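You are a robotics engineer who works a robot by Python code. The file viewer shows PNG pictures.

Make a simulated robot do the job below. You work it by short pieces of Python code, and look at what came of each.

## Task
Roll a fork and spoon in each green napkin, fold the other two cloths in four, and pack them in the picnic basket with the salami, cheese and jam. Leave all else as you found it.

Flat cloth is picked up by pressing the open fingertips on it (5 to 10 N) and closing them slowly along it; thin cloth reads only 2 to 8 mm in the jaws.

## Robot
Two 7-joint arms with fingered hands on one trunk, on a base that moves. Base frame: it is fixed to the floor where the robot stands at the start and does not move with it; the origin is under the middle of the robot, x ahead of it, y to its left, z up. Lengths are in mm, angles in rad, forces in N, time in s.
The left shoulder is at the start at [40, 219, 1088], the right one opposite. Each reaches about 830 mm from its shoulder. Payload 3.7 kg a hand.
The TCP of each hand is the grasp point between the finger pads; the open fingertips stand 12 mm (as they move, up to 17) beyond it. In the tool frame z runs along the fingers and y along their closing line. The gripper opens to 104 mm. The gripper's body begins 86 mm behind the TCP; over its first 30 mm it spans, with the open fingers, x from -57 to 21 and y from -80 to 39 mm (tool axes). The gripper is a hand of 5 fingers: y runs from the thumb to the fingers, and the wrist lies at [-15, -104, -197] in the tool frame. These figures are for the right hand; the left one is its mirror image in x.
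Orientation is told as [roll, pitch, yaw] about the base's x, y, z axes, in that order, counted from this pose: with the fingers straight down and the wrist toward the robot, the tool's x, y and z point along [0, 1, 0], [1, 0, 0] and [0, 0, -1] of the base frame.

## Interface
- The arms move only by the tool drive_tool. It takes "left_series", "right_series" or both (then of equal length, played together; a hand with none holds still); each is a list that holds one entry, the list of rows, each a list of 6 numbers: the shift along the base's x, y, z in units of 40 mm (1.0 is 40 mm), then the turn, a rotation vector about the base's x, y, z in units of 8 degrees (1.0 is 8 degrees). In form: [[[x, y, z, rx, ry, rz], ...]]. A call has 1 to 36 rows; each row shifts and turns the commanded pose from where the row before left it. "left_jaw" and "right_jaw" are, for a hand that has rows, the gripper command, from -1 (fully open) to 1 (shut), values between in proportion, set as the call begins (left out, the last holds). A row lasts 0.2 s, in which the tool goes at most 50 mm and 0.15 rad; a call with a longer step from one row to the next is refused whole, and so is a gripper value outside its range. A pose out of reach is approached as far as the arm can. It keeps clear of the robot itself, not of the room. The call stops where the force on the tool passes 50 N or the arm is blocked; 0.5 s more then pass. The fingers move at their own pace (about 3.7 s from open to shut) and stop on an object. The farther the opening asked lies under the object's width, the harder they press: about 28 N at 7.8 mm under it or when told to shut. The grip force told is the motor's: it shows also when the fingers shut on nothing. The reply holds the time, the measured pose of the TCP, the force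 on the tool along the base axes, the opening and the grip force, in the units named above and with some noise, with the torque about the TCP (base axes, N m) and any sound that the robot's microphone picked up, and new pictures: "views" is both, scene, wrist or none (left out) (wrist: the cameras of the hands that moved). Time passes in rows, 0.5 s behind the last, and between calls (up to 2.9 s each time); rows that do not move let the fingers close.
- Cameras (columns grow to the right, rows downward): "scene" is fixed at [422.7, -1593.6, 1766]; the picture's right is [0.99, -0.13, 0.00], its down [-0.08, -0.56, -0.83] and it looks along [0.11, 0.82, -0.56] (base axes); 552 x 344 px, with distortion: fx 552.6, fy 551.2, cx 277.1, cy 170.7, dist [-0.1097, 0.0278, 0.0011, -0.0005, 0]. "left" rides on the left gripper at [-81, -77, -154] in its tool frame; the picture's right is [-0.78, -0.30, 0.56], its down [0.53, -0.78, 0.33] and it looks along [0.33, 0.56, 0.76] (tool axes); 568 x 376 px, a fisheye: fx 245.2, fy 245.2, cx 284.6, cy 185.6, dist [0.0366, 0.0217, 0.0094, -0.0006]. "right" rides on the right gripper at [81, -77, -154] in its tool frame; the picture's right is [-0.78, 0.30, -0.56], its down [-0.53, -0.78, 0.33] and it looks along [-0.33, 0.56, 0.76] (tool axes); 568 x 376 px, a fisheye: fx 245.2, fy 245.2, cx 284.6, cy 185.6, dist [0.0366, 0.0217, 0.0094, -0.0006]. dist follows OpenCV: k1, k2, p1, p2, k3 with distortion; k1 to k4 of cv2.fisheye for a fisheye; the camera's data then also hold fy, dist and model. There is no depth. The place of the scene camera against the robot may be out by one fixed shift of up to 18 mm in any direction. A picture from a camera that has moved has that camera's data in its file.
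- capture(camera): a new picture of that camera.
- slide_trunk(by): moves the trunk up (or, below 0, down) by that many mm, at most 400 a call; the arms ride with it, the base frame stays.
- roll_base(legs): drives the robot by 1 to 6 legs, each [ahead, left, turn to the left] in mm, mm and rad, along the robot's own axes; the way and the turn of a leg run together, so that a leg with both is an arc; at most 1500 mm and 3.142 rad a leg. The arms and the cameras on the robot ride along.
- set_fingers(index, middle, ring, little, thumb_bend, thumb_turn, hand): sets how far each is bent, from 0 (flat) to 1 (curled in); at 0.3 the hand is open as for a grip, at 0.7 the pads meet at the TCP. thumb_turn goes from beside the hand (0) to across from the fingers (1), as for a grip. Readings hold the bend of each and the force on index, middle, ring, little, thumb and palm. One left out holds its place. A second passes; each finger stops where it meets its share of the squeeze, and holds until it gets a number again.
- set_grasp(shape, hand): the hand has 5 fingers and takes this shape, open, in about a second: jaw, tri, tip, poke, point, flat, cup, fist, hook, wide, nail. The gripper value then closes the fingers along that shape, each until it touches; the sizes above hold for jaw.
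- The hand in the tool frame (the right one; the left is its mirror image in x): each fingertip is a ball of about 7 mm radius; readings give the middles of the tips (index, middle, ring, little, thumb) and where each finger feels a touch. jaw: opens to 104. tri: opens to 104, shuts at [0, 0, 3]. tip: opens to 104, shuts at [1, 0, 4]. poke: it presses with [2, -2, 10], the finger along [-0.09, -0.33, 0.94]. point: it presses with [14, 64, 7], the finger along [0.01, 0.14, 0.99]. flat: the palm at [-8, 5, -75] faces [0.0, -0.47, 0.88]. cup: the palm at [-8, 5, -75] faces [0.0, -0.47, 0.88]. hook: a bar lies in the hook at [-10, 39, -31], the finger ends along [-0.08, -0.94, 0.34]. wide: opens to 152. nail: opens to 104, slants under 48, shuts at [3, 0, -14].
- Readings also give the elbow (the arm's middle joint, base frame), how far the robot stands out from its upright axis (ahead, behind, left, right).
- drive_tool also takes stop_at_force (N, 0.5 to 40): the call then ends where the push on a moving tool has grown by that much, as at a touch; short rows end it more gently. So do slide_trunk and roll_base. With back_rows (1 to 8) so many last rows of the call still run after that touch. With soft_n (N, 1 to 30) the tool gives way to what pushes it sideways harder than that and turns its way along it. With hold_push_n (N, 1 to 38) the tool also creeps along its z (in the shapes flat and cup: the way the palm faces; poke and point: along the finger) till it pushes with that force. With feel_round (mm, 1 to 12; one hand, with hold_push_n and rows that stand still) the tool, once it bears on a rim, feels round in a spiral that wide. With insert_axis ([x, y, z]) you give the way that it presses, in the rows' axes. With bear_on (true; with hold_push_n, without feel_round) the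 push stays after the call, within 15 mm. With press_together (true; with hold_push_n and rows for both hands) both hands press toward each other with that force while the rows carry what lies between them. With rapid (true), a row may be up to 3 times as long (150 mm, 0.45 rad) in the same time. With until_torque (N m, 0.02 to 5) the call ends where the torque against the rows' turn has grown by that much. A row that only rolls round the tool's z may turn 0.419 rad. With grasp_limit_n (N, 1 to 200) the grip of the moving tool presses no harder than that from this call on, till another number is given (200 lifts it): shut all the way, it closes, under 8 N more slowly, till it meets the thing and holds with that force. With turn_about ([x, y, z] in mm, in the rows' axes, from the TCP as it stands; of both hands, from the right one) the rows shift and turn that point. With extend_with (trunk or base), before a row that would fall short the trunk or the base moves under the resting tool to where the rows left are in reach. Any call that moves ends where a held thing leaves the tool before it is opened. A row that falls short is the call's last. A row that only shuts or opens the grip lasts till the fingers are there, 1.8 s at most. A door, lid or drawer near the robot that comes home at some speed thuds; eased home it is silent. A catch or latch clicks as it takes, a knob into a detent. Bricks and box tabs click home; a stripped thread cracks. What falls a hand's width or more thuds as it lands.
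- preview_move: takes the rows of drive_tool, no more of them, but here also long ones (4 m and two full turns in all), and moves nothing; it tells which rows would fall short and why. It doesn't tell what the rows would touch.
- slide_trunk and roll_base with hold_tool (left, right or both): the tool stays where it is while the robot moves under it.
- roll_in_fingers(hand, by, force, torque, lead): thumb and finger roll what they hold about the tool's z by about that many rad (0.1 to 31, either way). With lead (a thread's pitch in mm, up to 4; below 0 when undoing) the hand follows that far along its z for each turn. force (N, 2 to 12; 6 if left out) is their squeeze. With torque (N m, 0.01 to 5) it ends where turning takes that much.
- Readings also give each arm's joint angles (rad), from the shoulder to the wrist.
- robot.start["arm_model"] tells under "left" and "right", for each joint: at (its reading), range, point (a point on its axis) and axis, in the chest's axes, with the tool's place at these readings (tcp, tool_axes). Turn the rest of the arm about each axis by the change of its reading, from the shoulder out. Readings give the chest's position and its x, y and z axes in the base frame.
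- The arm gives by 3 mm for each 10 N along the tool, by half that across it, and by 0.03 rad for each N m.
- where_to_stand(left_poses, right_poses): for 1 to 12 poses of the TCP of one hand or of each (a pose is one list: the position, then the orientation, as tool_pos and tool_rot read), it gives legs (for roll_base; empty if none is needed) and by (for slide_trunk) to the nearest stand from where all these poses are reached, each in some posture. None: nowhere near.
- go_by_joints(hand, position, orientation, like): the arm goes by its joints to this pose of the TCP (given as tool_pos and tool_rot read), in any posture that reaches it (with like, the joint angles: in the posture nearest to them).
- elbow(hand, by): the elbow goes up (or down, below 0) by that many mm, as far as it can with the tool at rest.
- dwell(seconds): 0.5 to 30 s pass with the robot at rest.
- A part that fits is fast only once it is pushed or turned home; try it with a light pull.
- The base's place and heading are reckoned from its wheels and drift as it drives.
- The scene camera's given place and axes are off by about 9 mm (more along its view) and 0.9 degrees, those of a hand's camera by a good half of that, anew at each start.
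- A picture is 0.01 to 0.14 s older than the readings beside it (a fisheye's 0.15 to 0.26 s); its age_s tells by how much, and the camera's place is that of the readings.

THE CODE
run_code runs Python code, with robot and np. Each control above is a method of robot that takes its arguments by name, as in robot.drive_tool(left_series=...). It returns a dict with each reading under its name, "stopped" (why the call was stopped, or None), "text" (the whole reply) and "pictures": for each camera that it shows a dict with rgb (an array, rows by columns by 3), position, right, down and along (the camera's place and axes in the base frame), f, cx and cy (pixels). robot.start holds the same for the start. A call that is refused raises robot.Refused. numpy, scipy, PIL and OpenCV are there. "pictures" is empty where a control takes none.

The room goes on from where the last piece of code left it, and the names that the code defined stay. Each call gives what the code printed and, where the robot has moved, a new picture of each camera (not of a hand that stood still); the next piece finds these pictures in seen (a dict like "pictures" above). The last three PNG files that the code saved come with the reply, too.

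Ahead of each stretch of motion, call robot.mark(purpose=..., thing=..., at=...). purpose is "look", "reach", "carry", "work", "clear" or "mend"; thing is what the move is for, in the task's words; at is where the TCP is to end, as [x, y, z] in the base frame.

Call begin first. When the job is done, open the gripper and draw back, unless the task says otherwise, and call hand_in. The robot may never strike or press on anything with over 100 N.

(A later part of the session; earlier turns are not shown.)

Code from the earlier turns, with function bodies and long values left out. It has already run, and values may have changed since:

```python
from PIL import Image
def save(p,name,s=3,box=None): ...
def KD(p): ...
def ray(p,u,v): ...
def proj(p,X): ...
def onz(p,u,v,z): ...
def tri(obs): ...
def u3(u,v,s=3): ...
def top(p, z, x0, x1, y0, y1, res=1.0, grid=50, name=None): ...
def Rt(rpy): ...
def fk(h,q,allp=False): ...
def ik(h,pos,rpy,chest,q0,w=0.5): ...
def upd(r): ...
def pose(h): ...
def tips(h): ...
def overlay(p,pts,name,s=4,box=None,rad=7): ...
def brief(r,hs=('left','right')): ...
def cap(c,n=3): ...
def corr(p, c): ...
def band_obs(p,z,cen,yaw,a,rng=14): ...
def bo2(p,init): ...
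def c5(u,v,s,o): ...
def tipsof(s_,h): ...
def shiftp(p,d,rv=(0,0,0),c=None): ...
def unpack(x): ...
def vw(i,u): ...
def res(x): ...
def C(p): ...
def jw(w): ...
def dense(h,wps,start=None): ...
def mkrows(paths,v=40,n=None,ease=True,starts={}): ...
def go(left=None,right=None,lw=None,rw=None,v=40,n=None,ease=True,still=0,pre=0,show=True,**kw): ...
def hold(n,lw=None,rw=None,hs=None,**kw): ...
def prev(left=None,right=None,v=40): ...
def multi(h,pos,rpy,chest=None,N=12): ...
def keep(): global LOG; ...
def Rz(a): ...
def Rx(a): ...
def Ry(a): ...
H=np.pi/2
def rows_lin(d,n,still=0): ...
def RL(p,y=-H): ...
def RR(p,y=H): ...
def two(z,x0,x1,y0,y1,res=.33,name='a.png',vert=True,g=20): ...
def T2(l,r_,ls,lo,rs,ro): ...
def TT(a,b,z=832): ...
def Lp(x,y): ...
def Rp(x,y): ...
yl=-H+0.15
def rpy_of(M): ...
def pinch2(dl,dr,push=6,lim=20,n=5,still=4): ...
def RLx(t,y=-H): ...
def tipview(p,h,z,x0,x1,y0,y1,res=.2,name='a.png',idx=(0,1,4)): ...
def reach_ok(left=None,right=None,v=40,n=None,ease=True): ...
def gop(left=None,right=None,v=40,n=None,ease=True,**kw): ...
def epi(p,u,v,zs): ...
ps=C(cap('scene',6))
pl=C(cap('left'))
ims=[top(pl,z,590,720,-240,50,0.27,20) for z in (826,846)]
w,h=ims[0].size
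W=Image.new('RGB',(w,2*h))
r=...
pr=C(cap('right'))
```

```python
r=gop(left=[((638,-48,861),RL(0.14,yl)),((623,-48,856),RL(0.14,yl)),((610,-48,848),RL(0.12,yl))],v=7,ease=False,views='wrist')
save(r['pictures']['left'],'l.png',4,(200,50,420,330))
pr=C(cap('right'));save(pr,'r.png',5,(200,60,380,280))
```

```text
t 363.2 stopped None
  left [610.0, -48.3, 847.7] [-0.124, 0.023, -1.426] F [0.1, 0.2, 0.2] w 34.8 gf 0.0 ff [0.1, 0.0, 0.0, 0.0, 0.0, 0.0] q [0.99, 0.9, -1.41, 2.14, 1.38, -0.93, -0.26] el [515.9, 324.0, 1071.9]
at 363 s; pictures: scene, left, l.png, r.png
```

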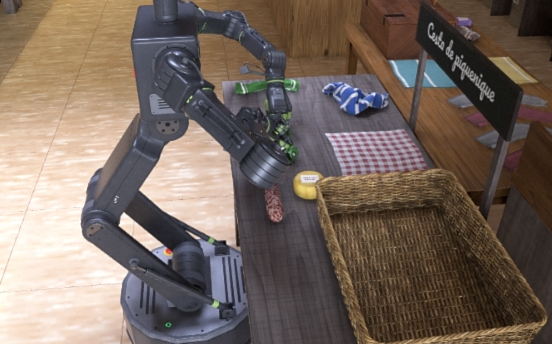

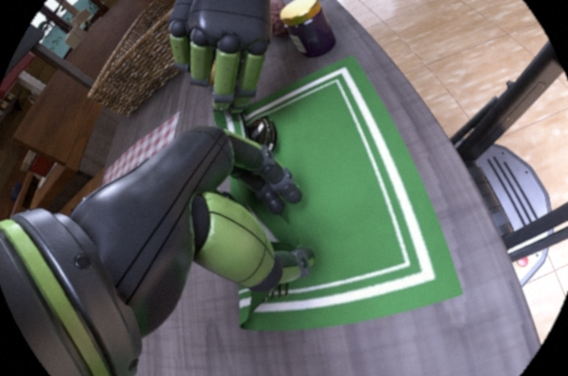

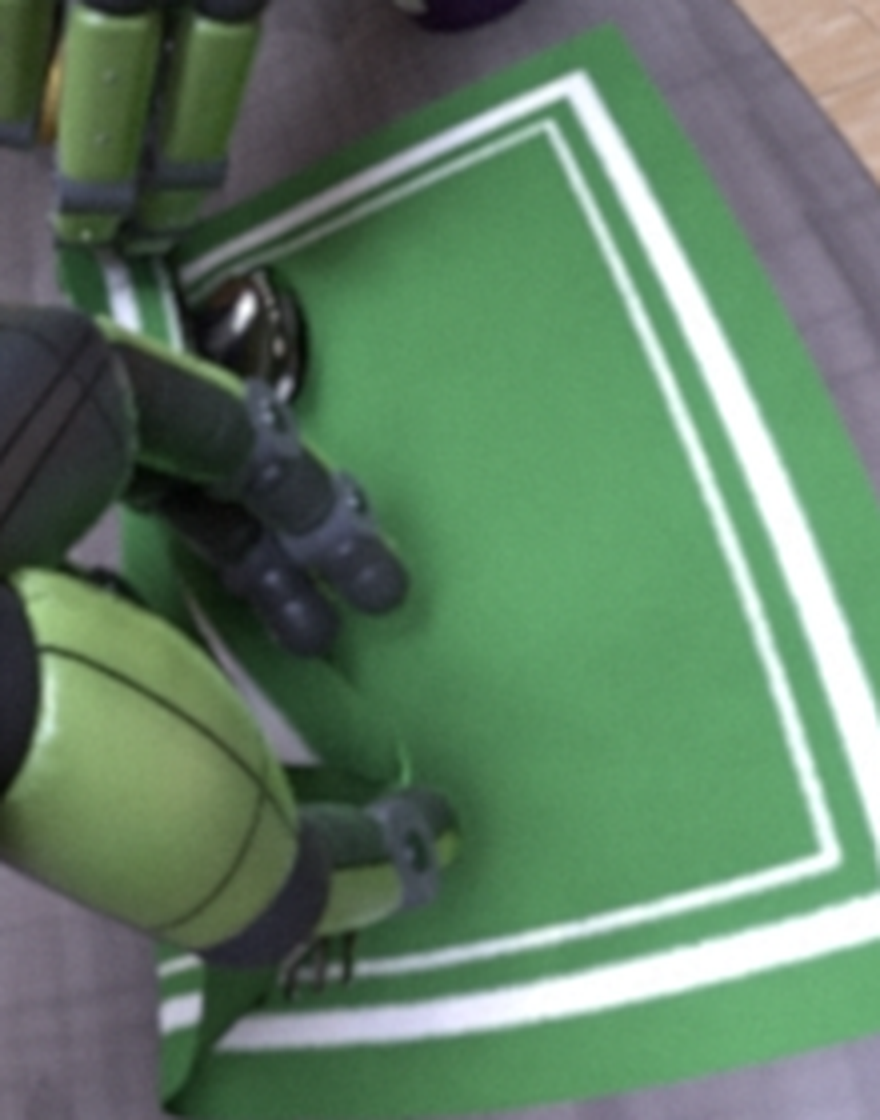

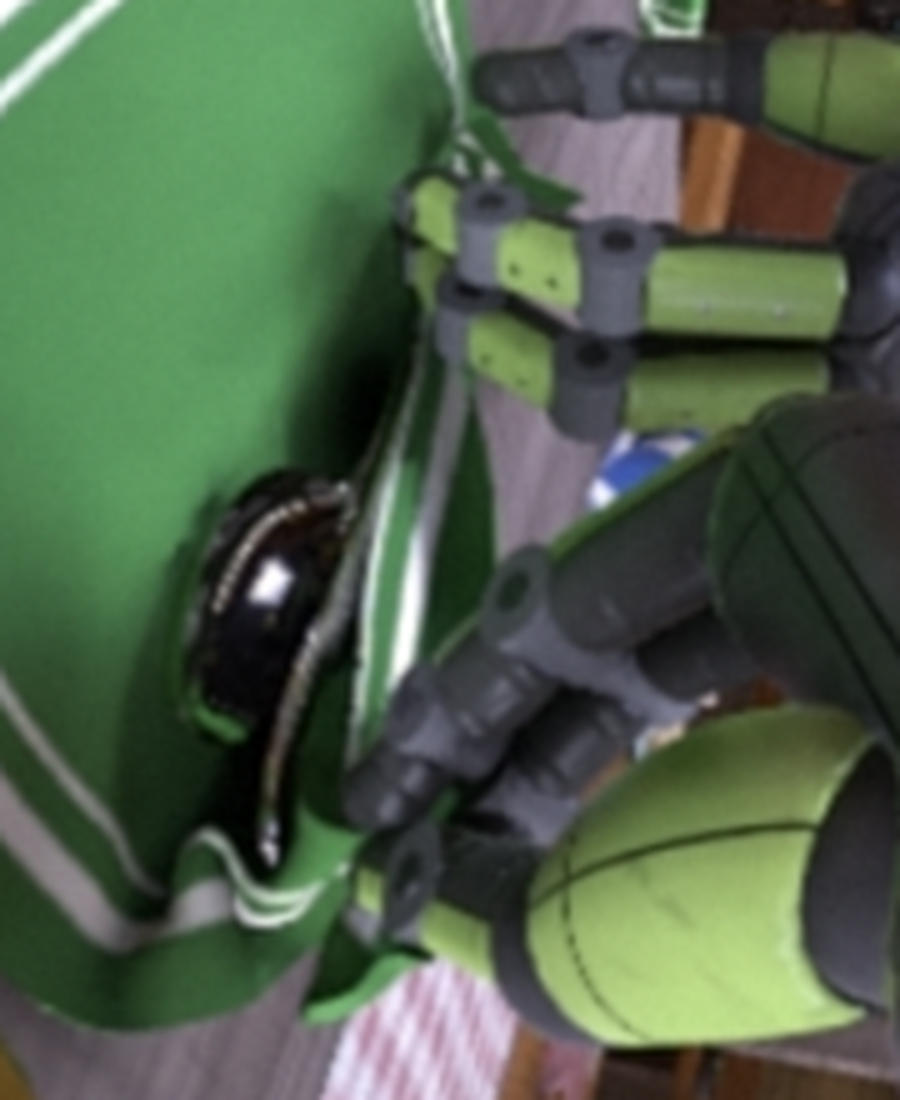

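```python
r=go(left=[((607,-48,839),RL(0.06,yl))],n=2)
r=hold(4,rw=24)
pl=C(cap('left'));pr=C(cap('right'));ps=C(cap('scene',6))
save(pl,'l.png',5,(190,50,370,260));save(pr,'r.png',5,(200,80,380,300));save(ps,'s.png',10,(250,95,340,175))
```

```text
t 364.0 stopped None
  left [606.4, -47.8, 839.2] [-0.058, 0.004, -1.414] F [0.3, -0.3, 0.1] w 34.8 gf 0.0 ff [0.1, 0.0, 0.0, 0.1, 0.0, 0.0] q [0.95, 0.92, -1.43, 2.18, 1.25, -0.87, -0.22] el [506.8, 329.1, 1068.1]
t 365.7 stopped None
  right [643.1, -188.3, 871.4] [-0.778, -0.001, 1.567] F [0.3, -0.2, -1.4] w 23.2 gf 0.2 ff [0.0, 0.0, 0.0, 0.0, 0.1, 0.0] q [1.06, 0.88, -1.83, 2.45, -0.05, -0.91, 0.22] el [528.1, -581.0, 1076.2]
at 366 s; pictures: scene, right, left, l.png, r.png, s.png
```

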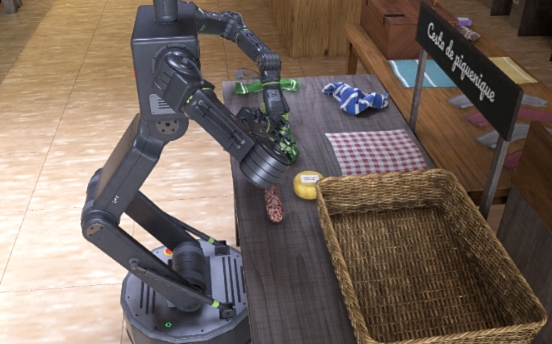

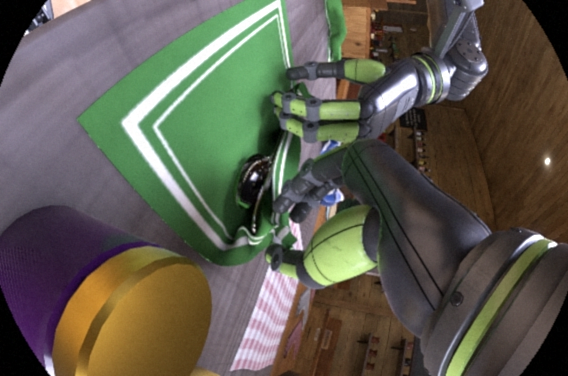

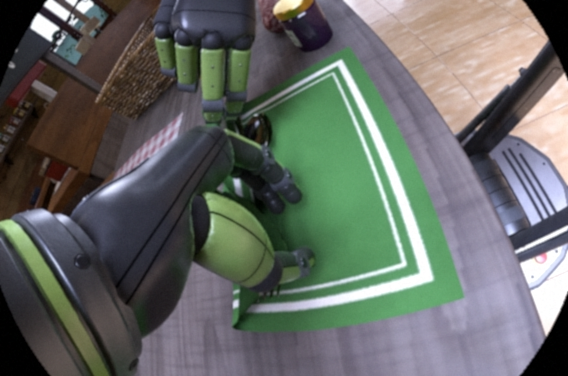

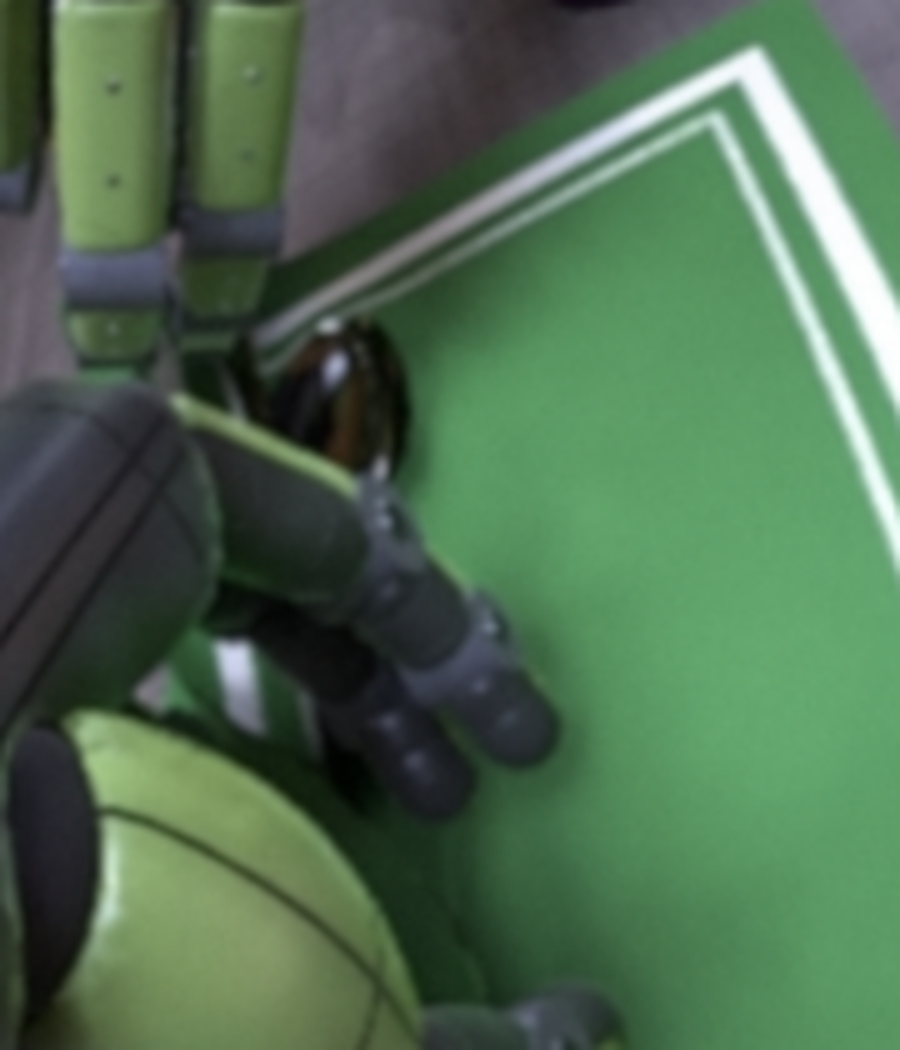

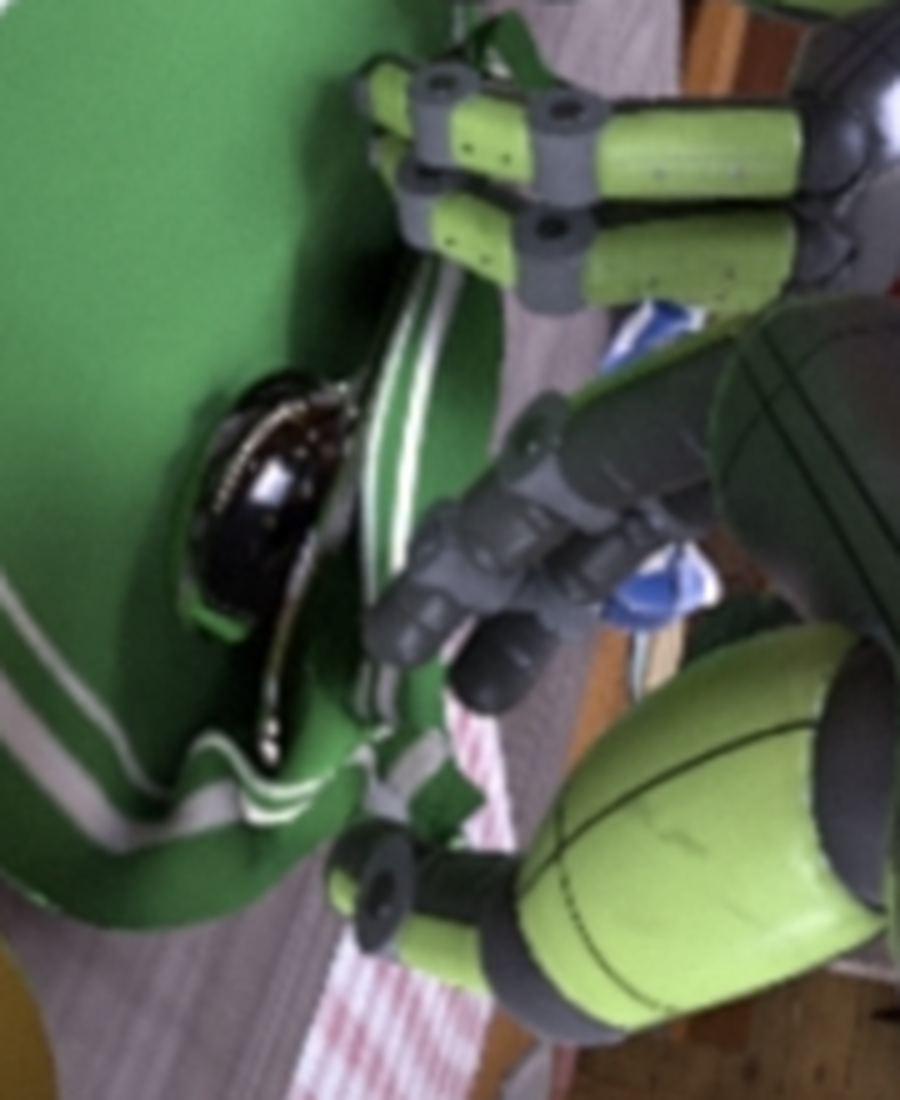

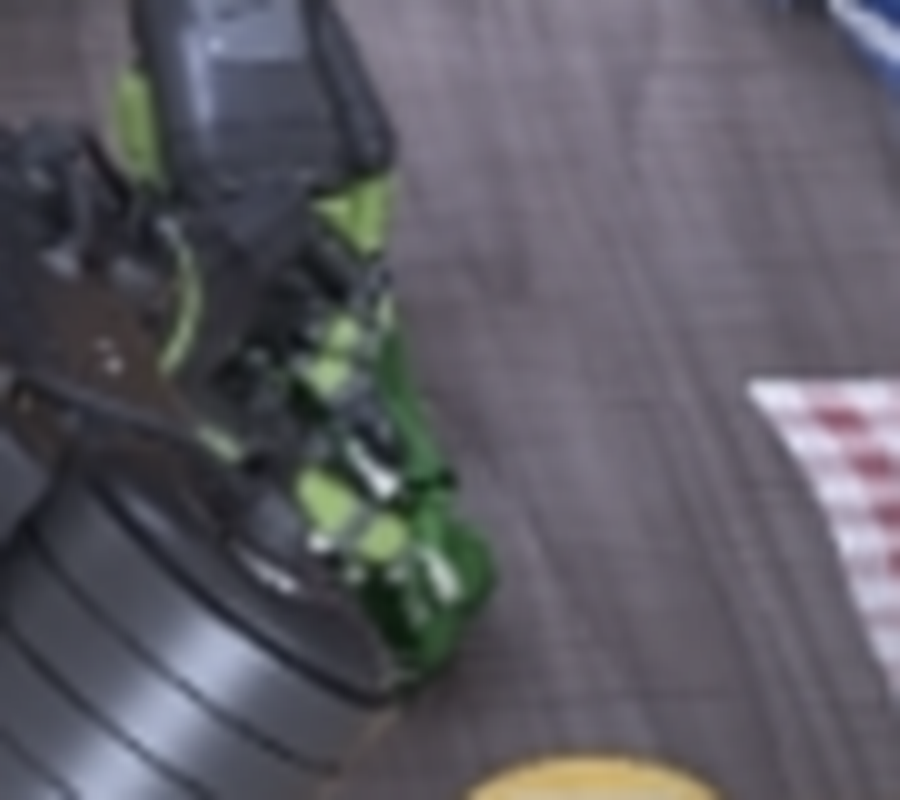

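```python
yr=H-0.15
robot.mark(purpose='reach',thing='green napkin',at=[697,-178,850])
r=gop(right=[((640,-188,897),RR(-0.65)),((665,-184,905),RR(-0.25,H-0.07)),((698,-180,888),RR(0.25,yr))],rw=34,v=30)
pl=C(cap('left'));pr=C(cap('right'))
ims=[top(pr,z,590,720,-250,40,0.27,20) for z in (826,855)]
w,h=ims[0].size;W=Image.new('RGB',(w,2*h));W.paste(ims[0],(0,0));W.paste(ims[1],(0,h));W.save('a.png')
save(pl,'l.png',5,(190,50,370,260))
```

```text
t 368.9 stopped None
  right [698.6, -179.1, 888.4] [0.246, 0.035, 1.424] F [-0.3, 0.6, 0.0] w 31.6 gf 0.0 ff [0.0, 0.1, 0.0, 0.0, 0.1, 0.0] q [1.47, 0.67, -1.78, 1.75, 1.95, -0.84, -0.48] el [600.0, -529.9, 1156.9]
at 369 s; pictures: scene, right, a.png, l.png
```

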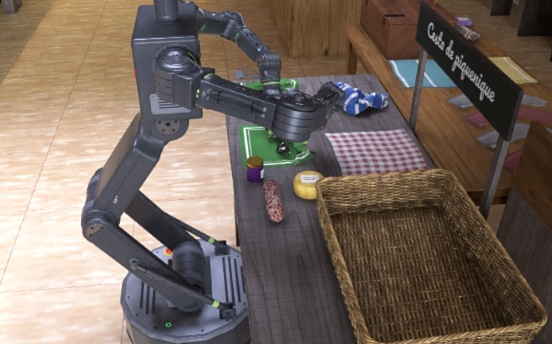

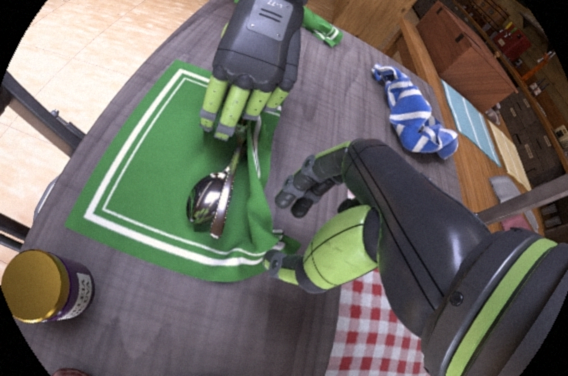

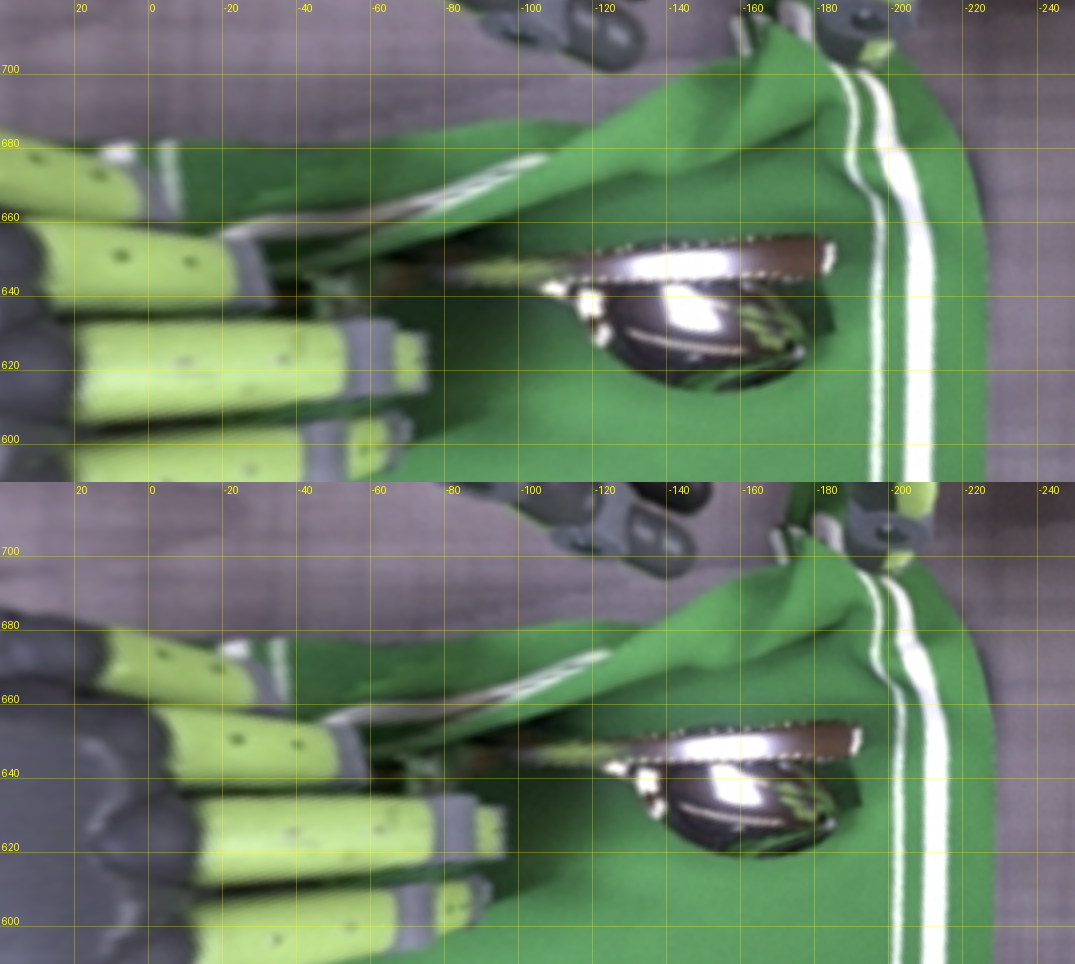

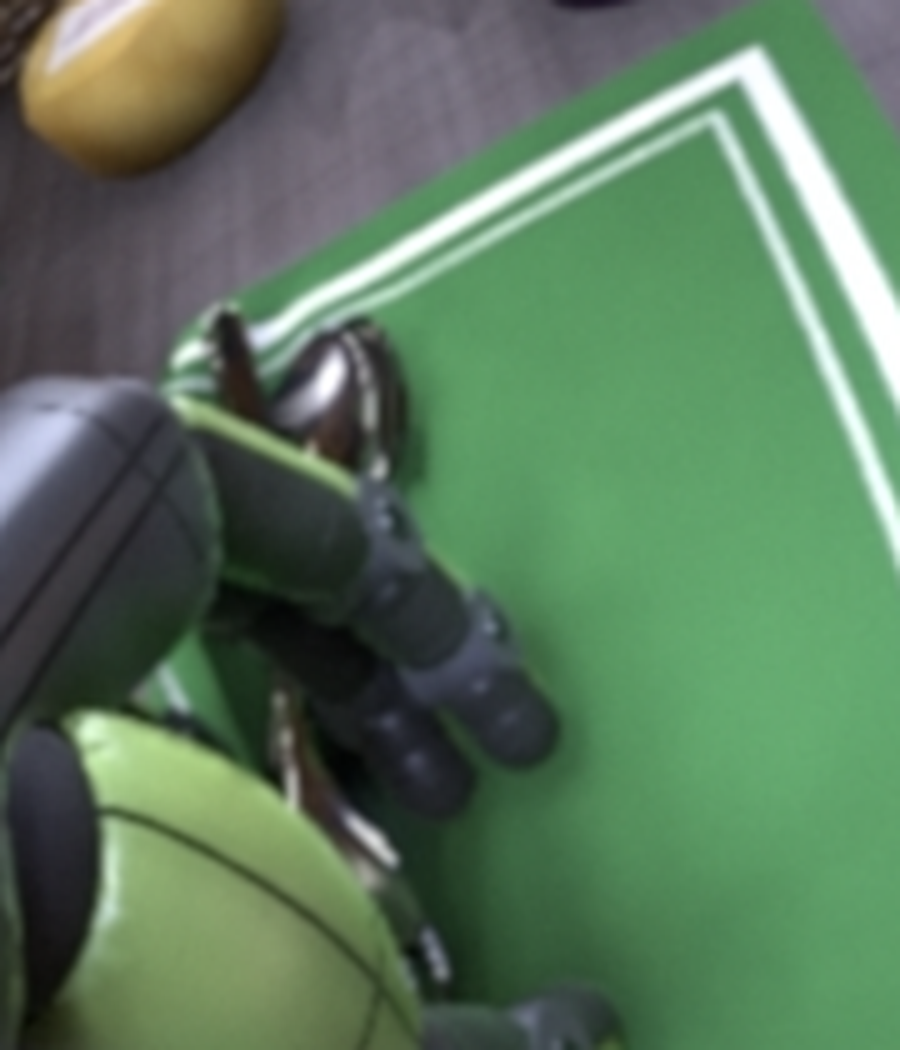

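```python
ps=C(cap('scene',8));save(ps,'s.png',12,(255,110,335,180))
save(pr,'r.png',6,(170,90,330,290))
```

```text
at 369 s; pictures: s.png, r.png
```

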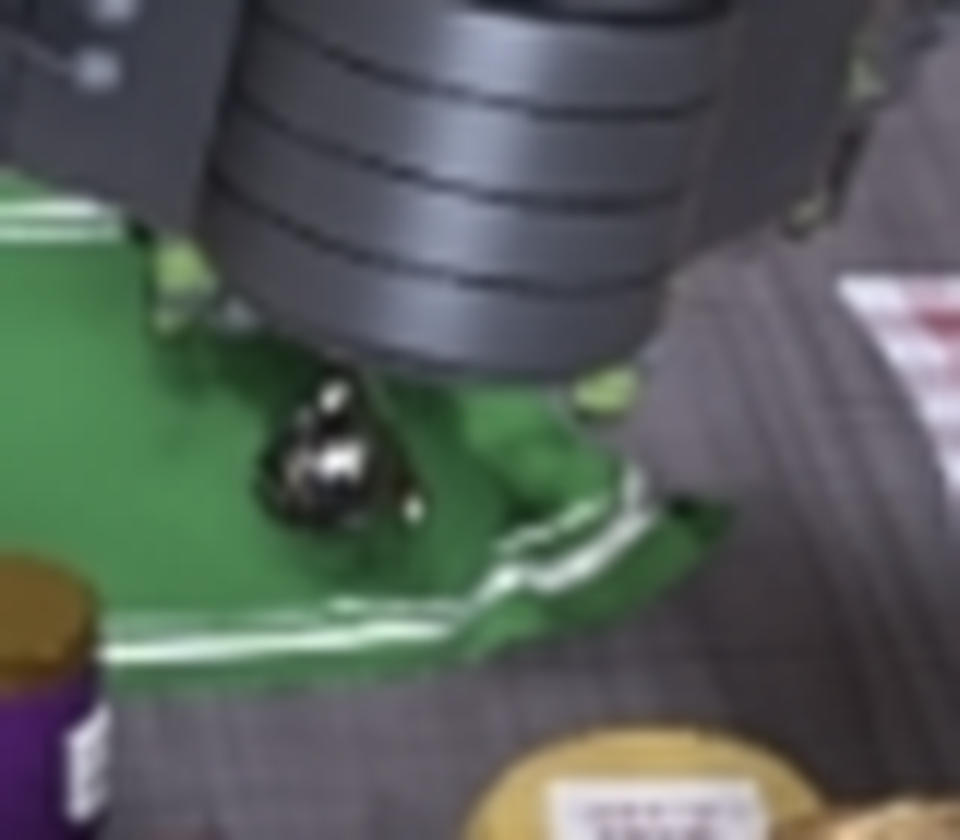

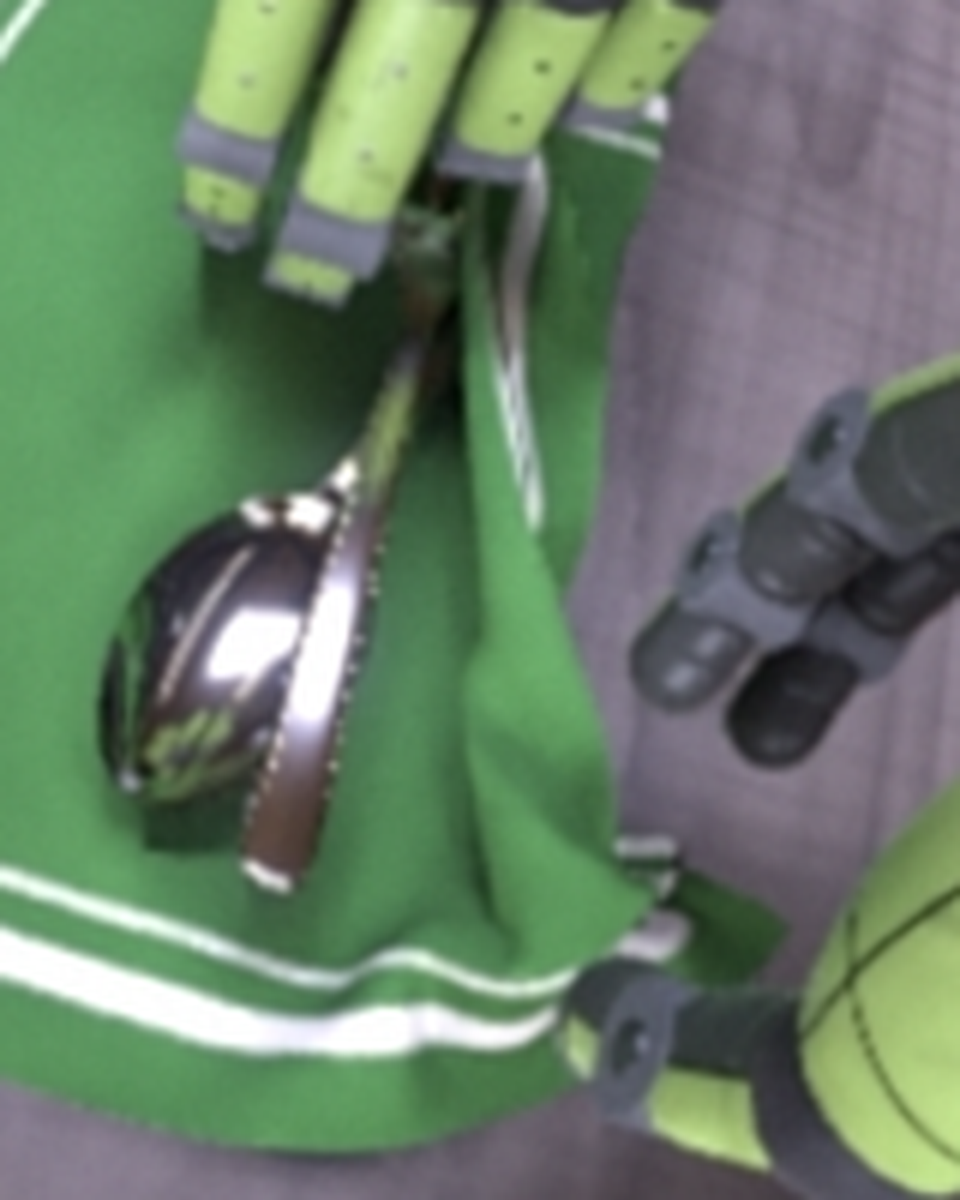

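```python
robot.mark(purpose='mend',thing='green napkin',at=[700,-10,839])
r=gop(left=[((604,-45,872),RL(0.06,yl)),((640,-28,900),RL(0.15,yl)),((700,-10,888),RL(0.28,yl))],v=25)
pl=C(cap('left'));pr=C(cap('right'))
ims=[[top(q,z,600,740,-240,40,0.38,20) for q in (pl,pr)] for z in (824,836,848)]
w,h=ims[0][0].size;W=Image.new('RGB',(2*w,3*h))
for i,a in enumerate(ims):
    for j,m in enumerate(a): W.paste(m,(j*w,i*h))
W.save('a.png');save(pl,'l.png',5,(270,60,450,330));save(pr,'r.png',5,(170,70,330,290))
```

```text
t 370.9 stopped None
  left [699.6, -10.1, 887.5] [-0.279, 0.04, -1.431] F [0.5, 0.1, 0.0] w 34.8 gf 0.1 ff [0.1, 0.1, 0.1, 0.1, 0.0, 0.1] q [1.12, 0.81, -1.31, 1.72, 1.82, -1.18, -0.59] el [546.8, 306.0, 1090.8]
at 371 s; pictures: scene, left, a.png, l.png, r.png
```

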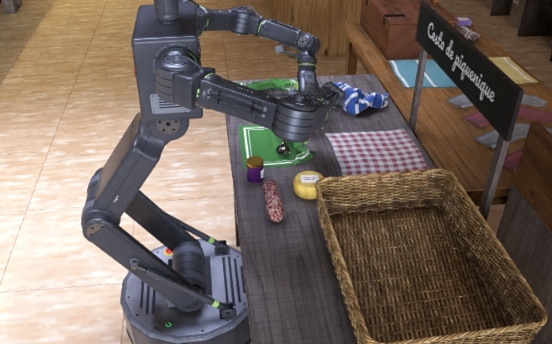

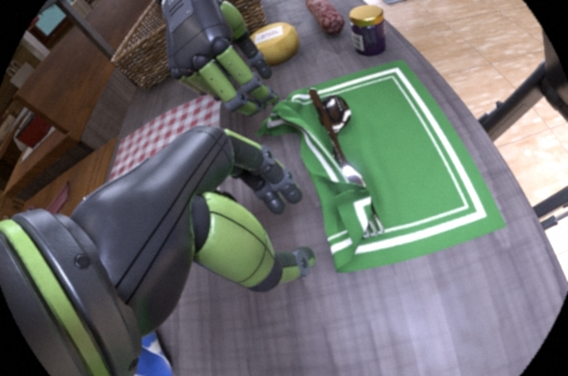

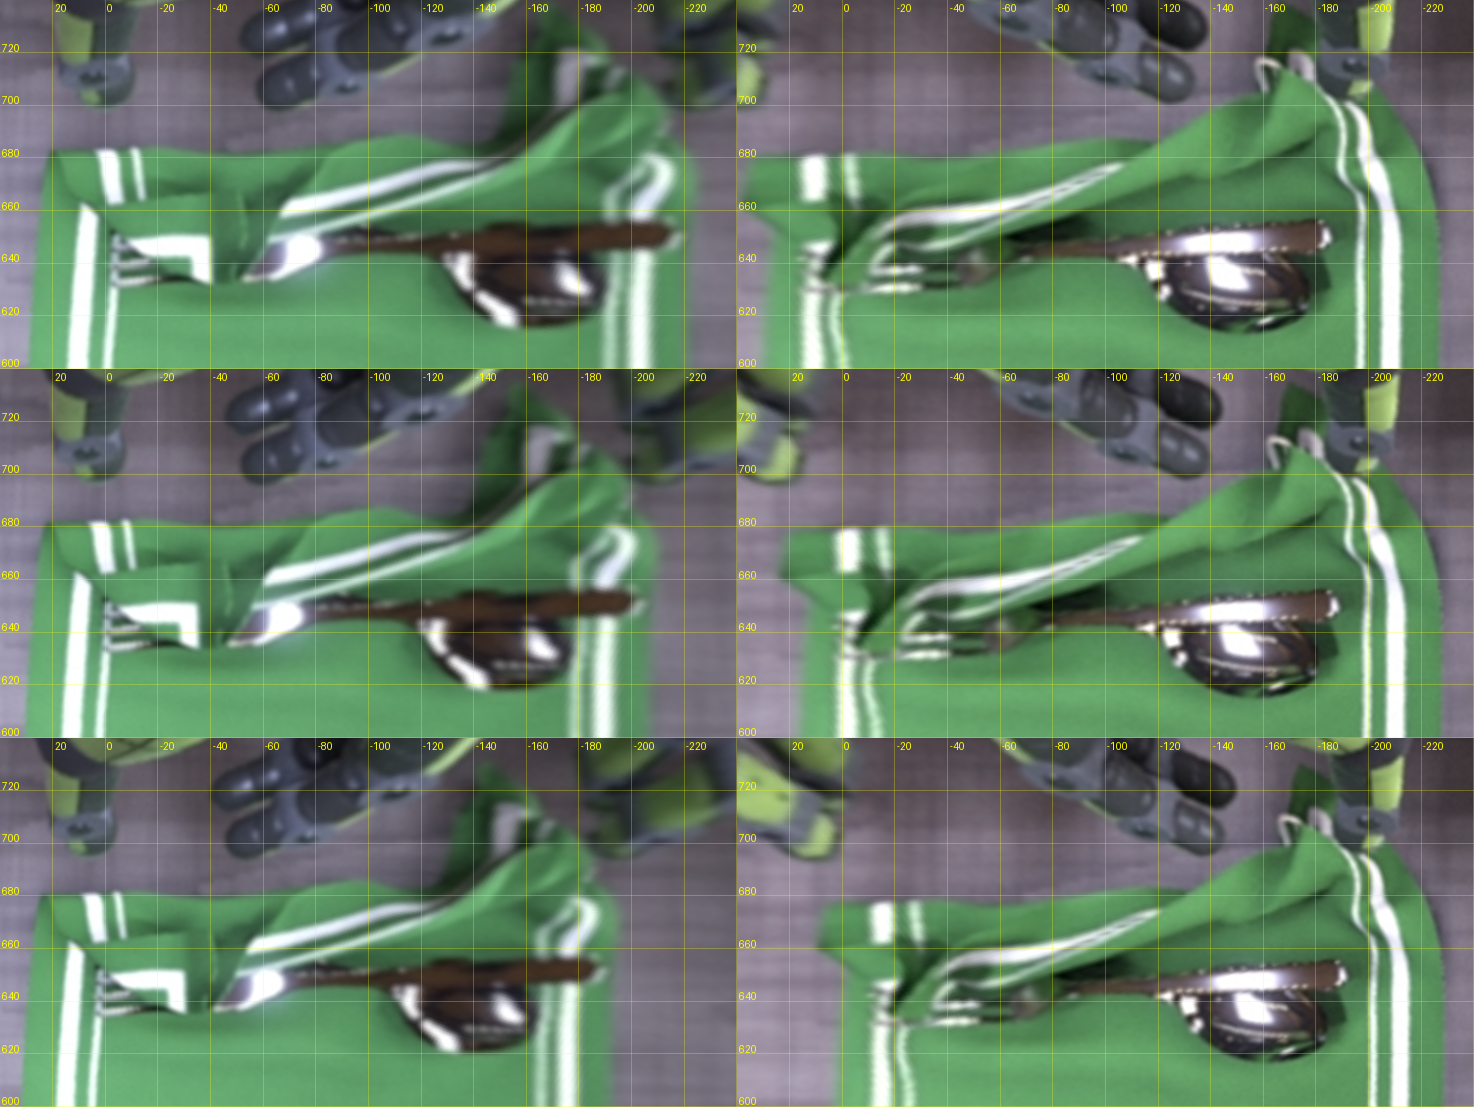

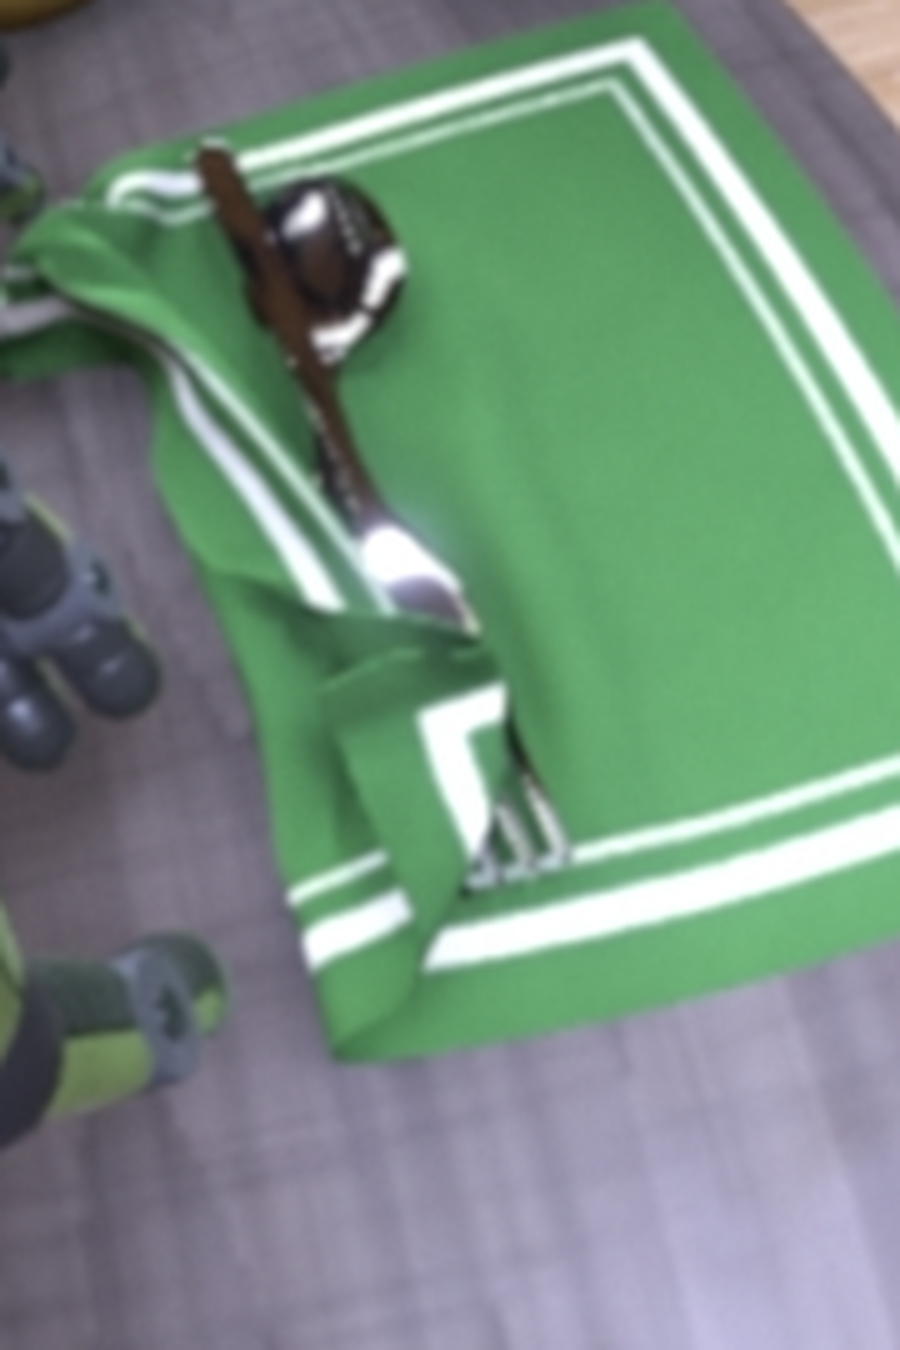

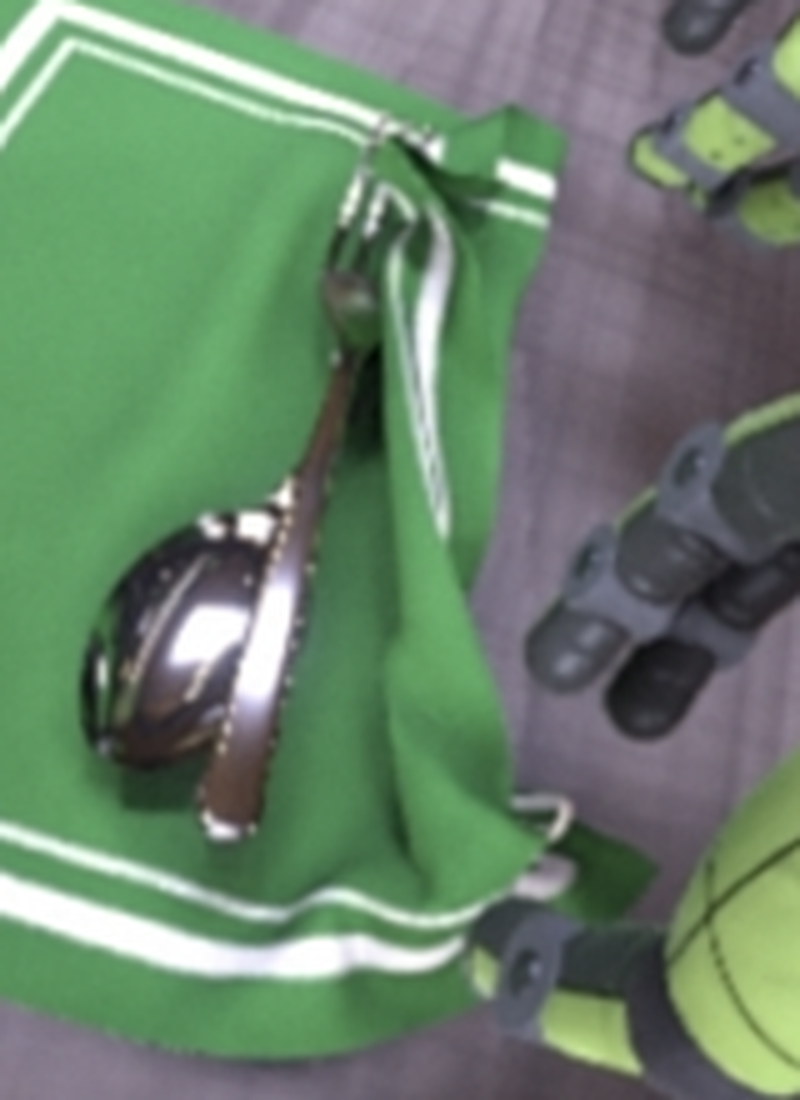

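```python
Y=-43
r=gop(left=[((699,-30,865),RL(0.3,yl)),((695,Y,843),RL(0.3,yl))],lw=24,v=16)
r=gop(left=[((684,Y,848),RL(0.3,yl)),((672,Y,856),RL(0.24,yl)),((655,Y,860),RL(0.16,yl)),((638,Y,859),RL(0.12,yl)),((623,Y,853),RL(0.08,yl)),((613,Y,842),RL(0.02,yl))],v=8,ease=False)
pl=C(cap('left'));pr=C(cap('right'))
save(pl,'l.png',4,(190,50,420,330));save(pr,'r.png',5,(170,70,330,290))
```

```text
t 372.5 stopped None
  left [695.4, -43.5, 842.8] [-0.293, 0.046, -1.424] F [0.7, 0.2, 0.0] w 22.6 gf 0.1 ff [0.0, 0.0, 0.0, 0.0, 0.0, 0.0] q [1.08, 0.72, -1.38, 1.66, 1.75, -1.09, -0.56] el [560.1, 282.9, 1069.9]
t 375.7 stopped None
  left [611.9, -42.7, 842.2] [-0.018, 0.007, -1.421] F [0.2, -0.1, -0.1] w 22.8 gf 0.0 ff [0.0, 0.1, 0.0, 0.0, 0.1, 0.0] q [0.97, 0.94, -1.43, 2.2, 1.23, -0.87, -0.22] el [504.9, 332.9, 1073.0]
at 376 s; pictures: scene, left, l.png, r.png
```

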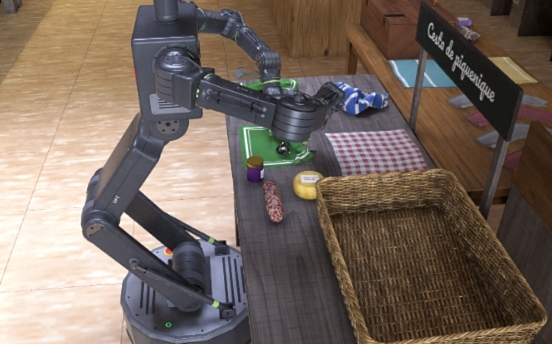

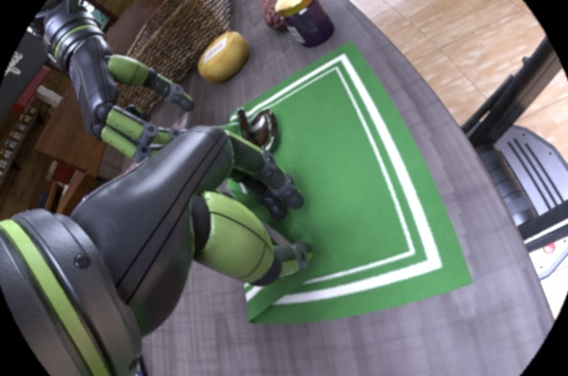

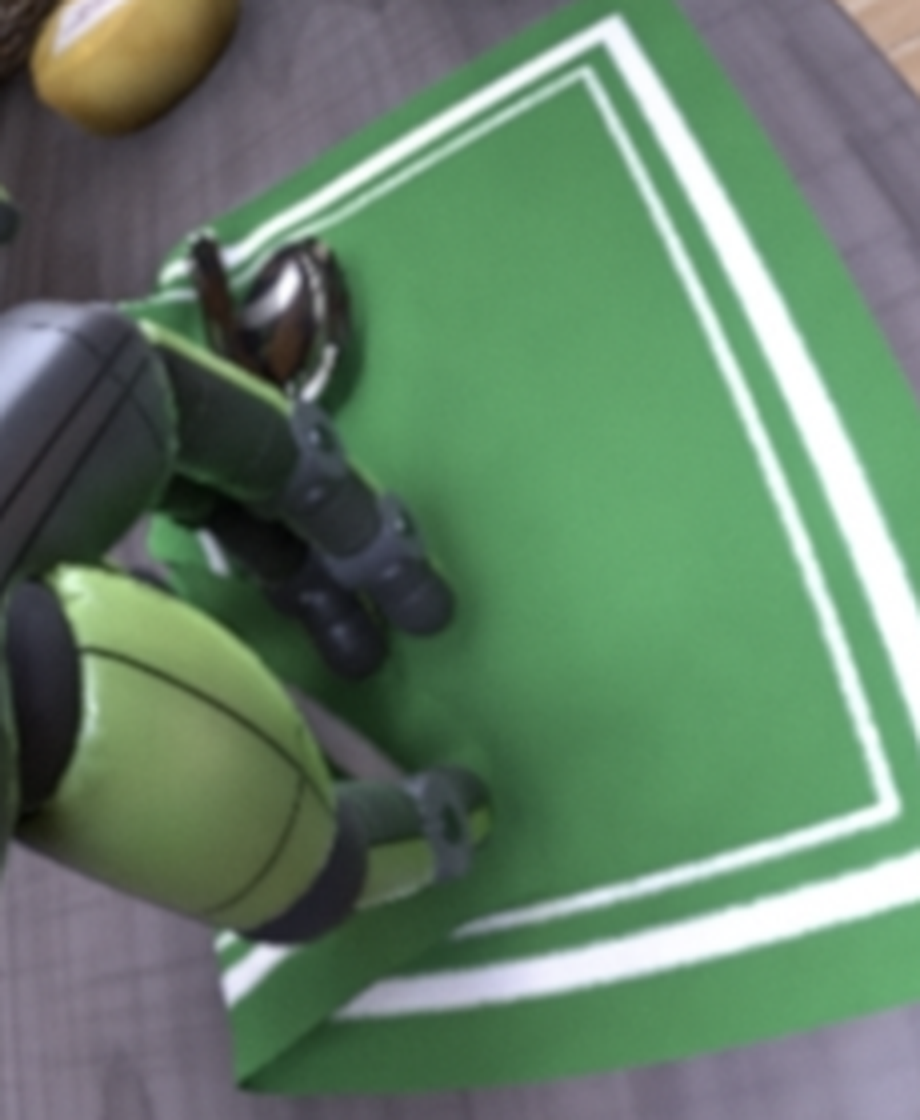

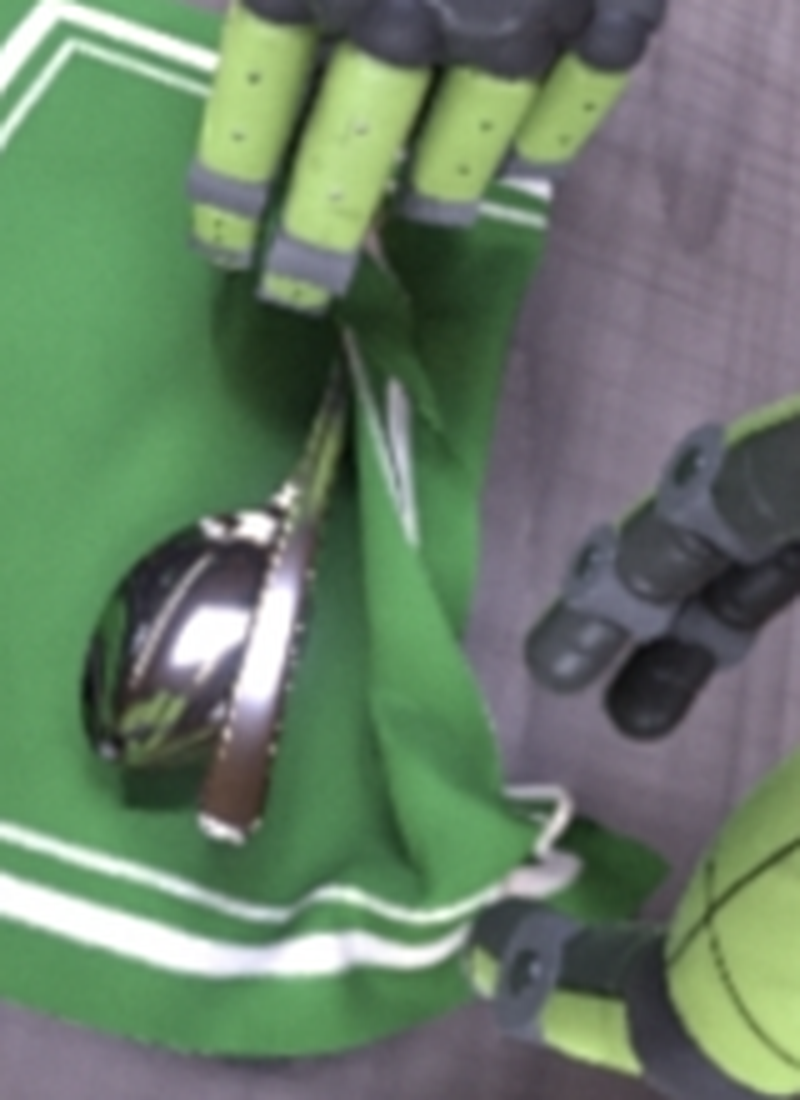

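```python
r=gop(left=[((612,-43,839),RL(0.0,yl)),((612,-43,836),RL(0.0,yl))],right=[((716,-173,865),RR(0.28)),((718,-171,836),RR(0.28))],rw=36,v=14)
pr=C(cap('right'));tipview(pr,'right',830,660,770,-240,-100,name='b.png');save(pr,'r.png',5,(170,70,350,300))
```

```text
t 377.6 stopped None
  left [612.6, -42.6, 836.5] [-0.004, 0.002, -1.421] F [0.2, -0.3, 0.0] w 22.8 gf 0.0 ff [0.0, 0.1, 0.1, 0.1, 0.1, 0.0] q [0.95, 0.94, -1.44, 2.2, 1.2, -0.85, -0.22] el [502.9, 333.1, 1070.0]
  right [718.2, -171.2, 835.9] [0.281, 0.0, 1.57] F [-0.2, 0.8, 0.2] w 34.0 gf 0.0 ff [0.0, 0.0, 0.0, 0.0, 0.1, 0.0] q [1.32, 0.54, -1.73, 1.47, 2.08, -0.94, -0.83] el [612.0, -496.0, 1114.0]
at 378 s; pictures: scene, right, left, b.png, r.png
```

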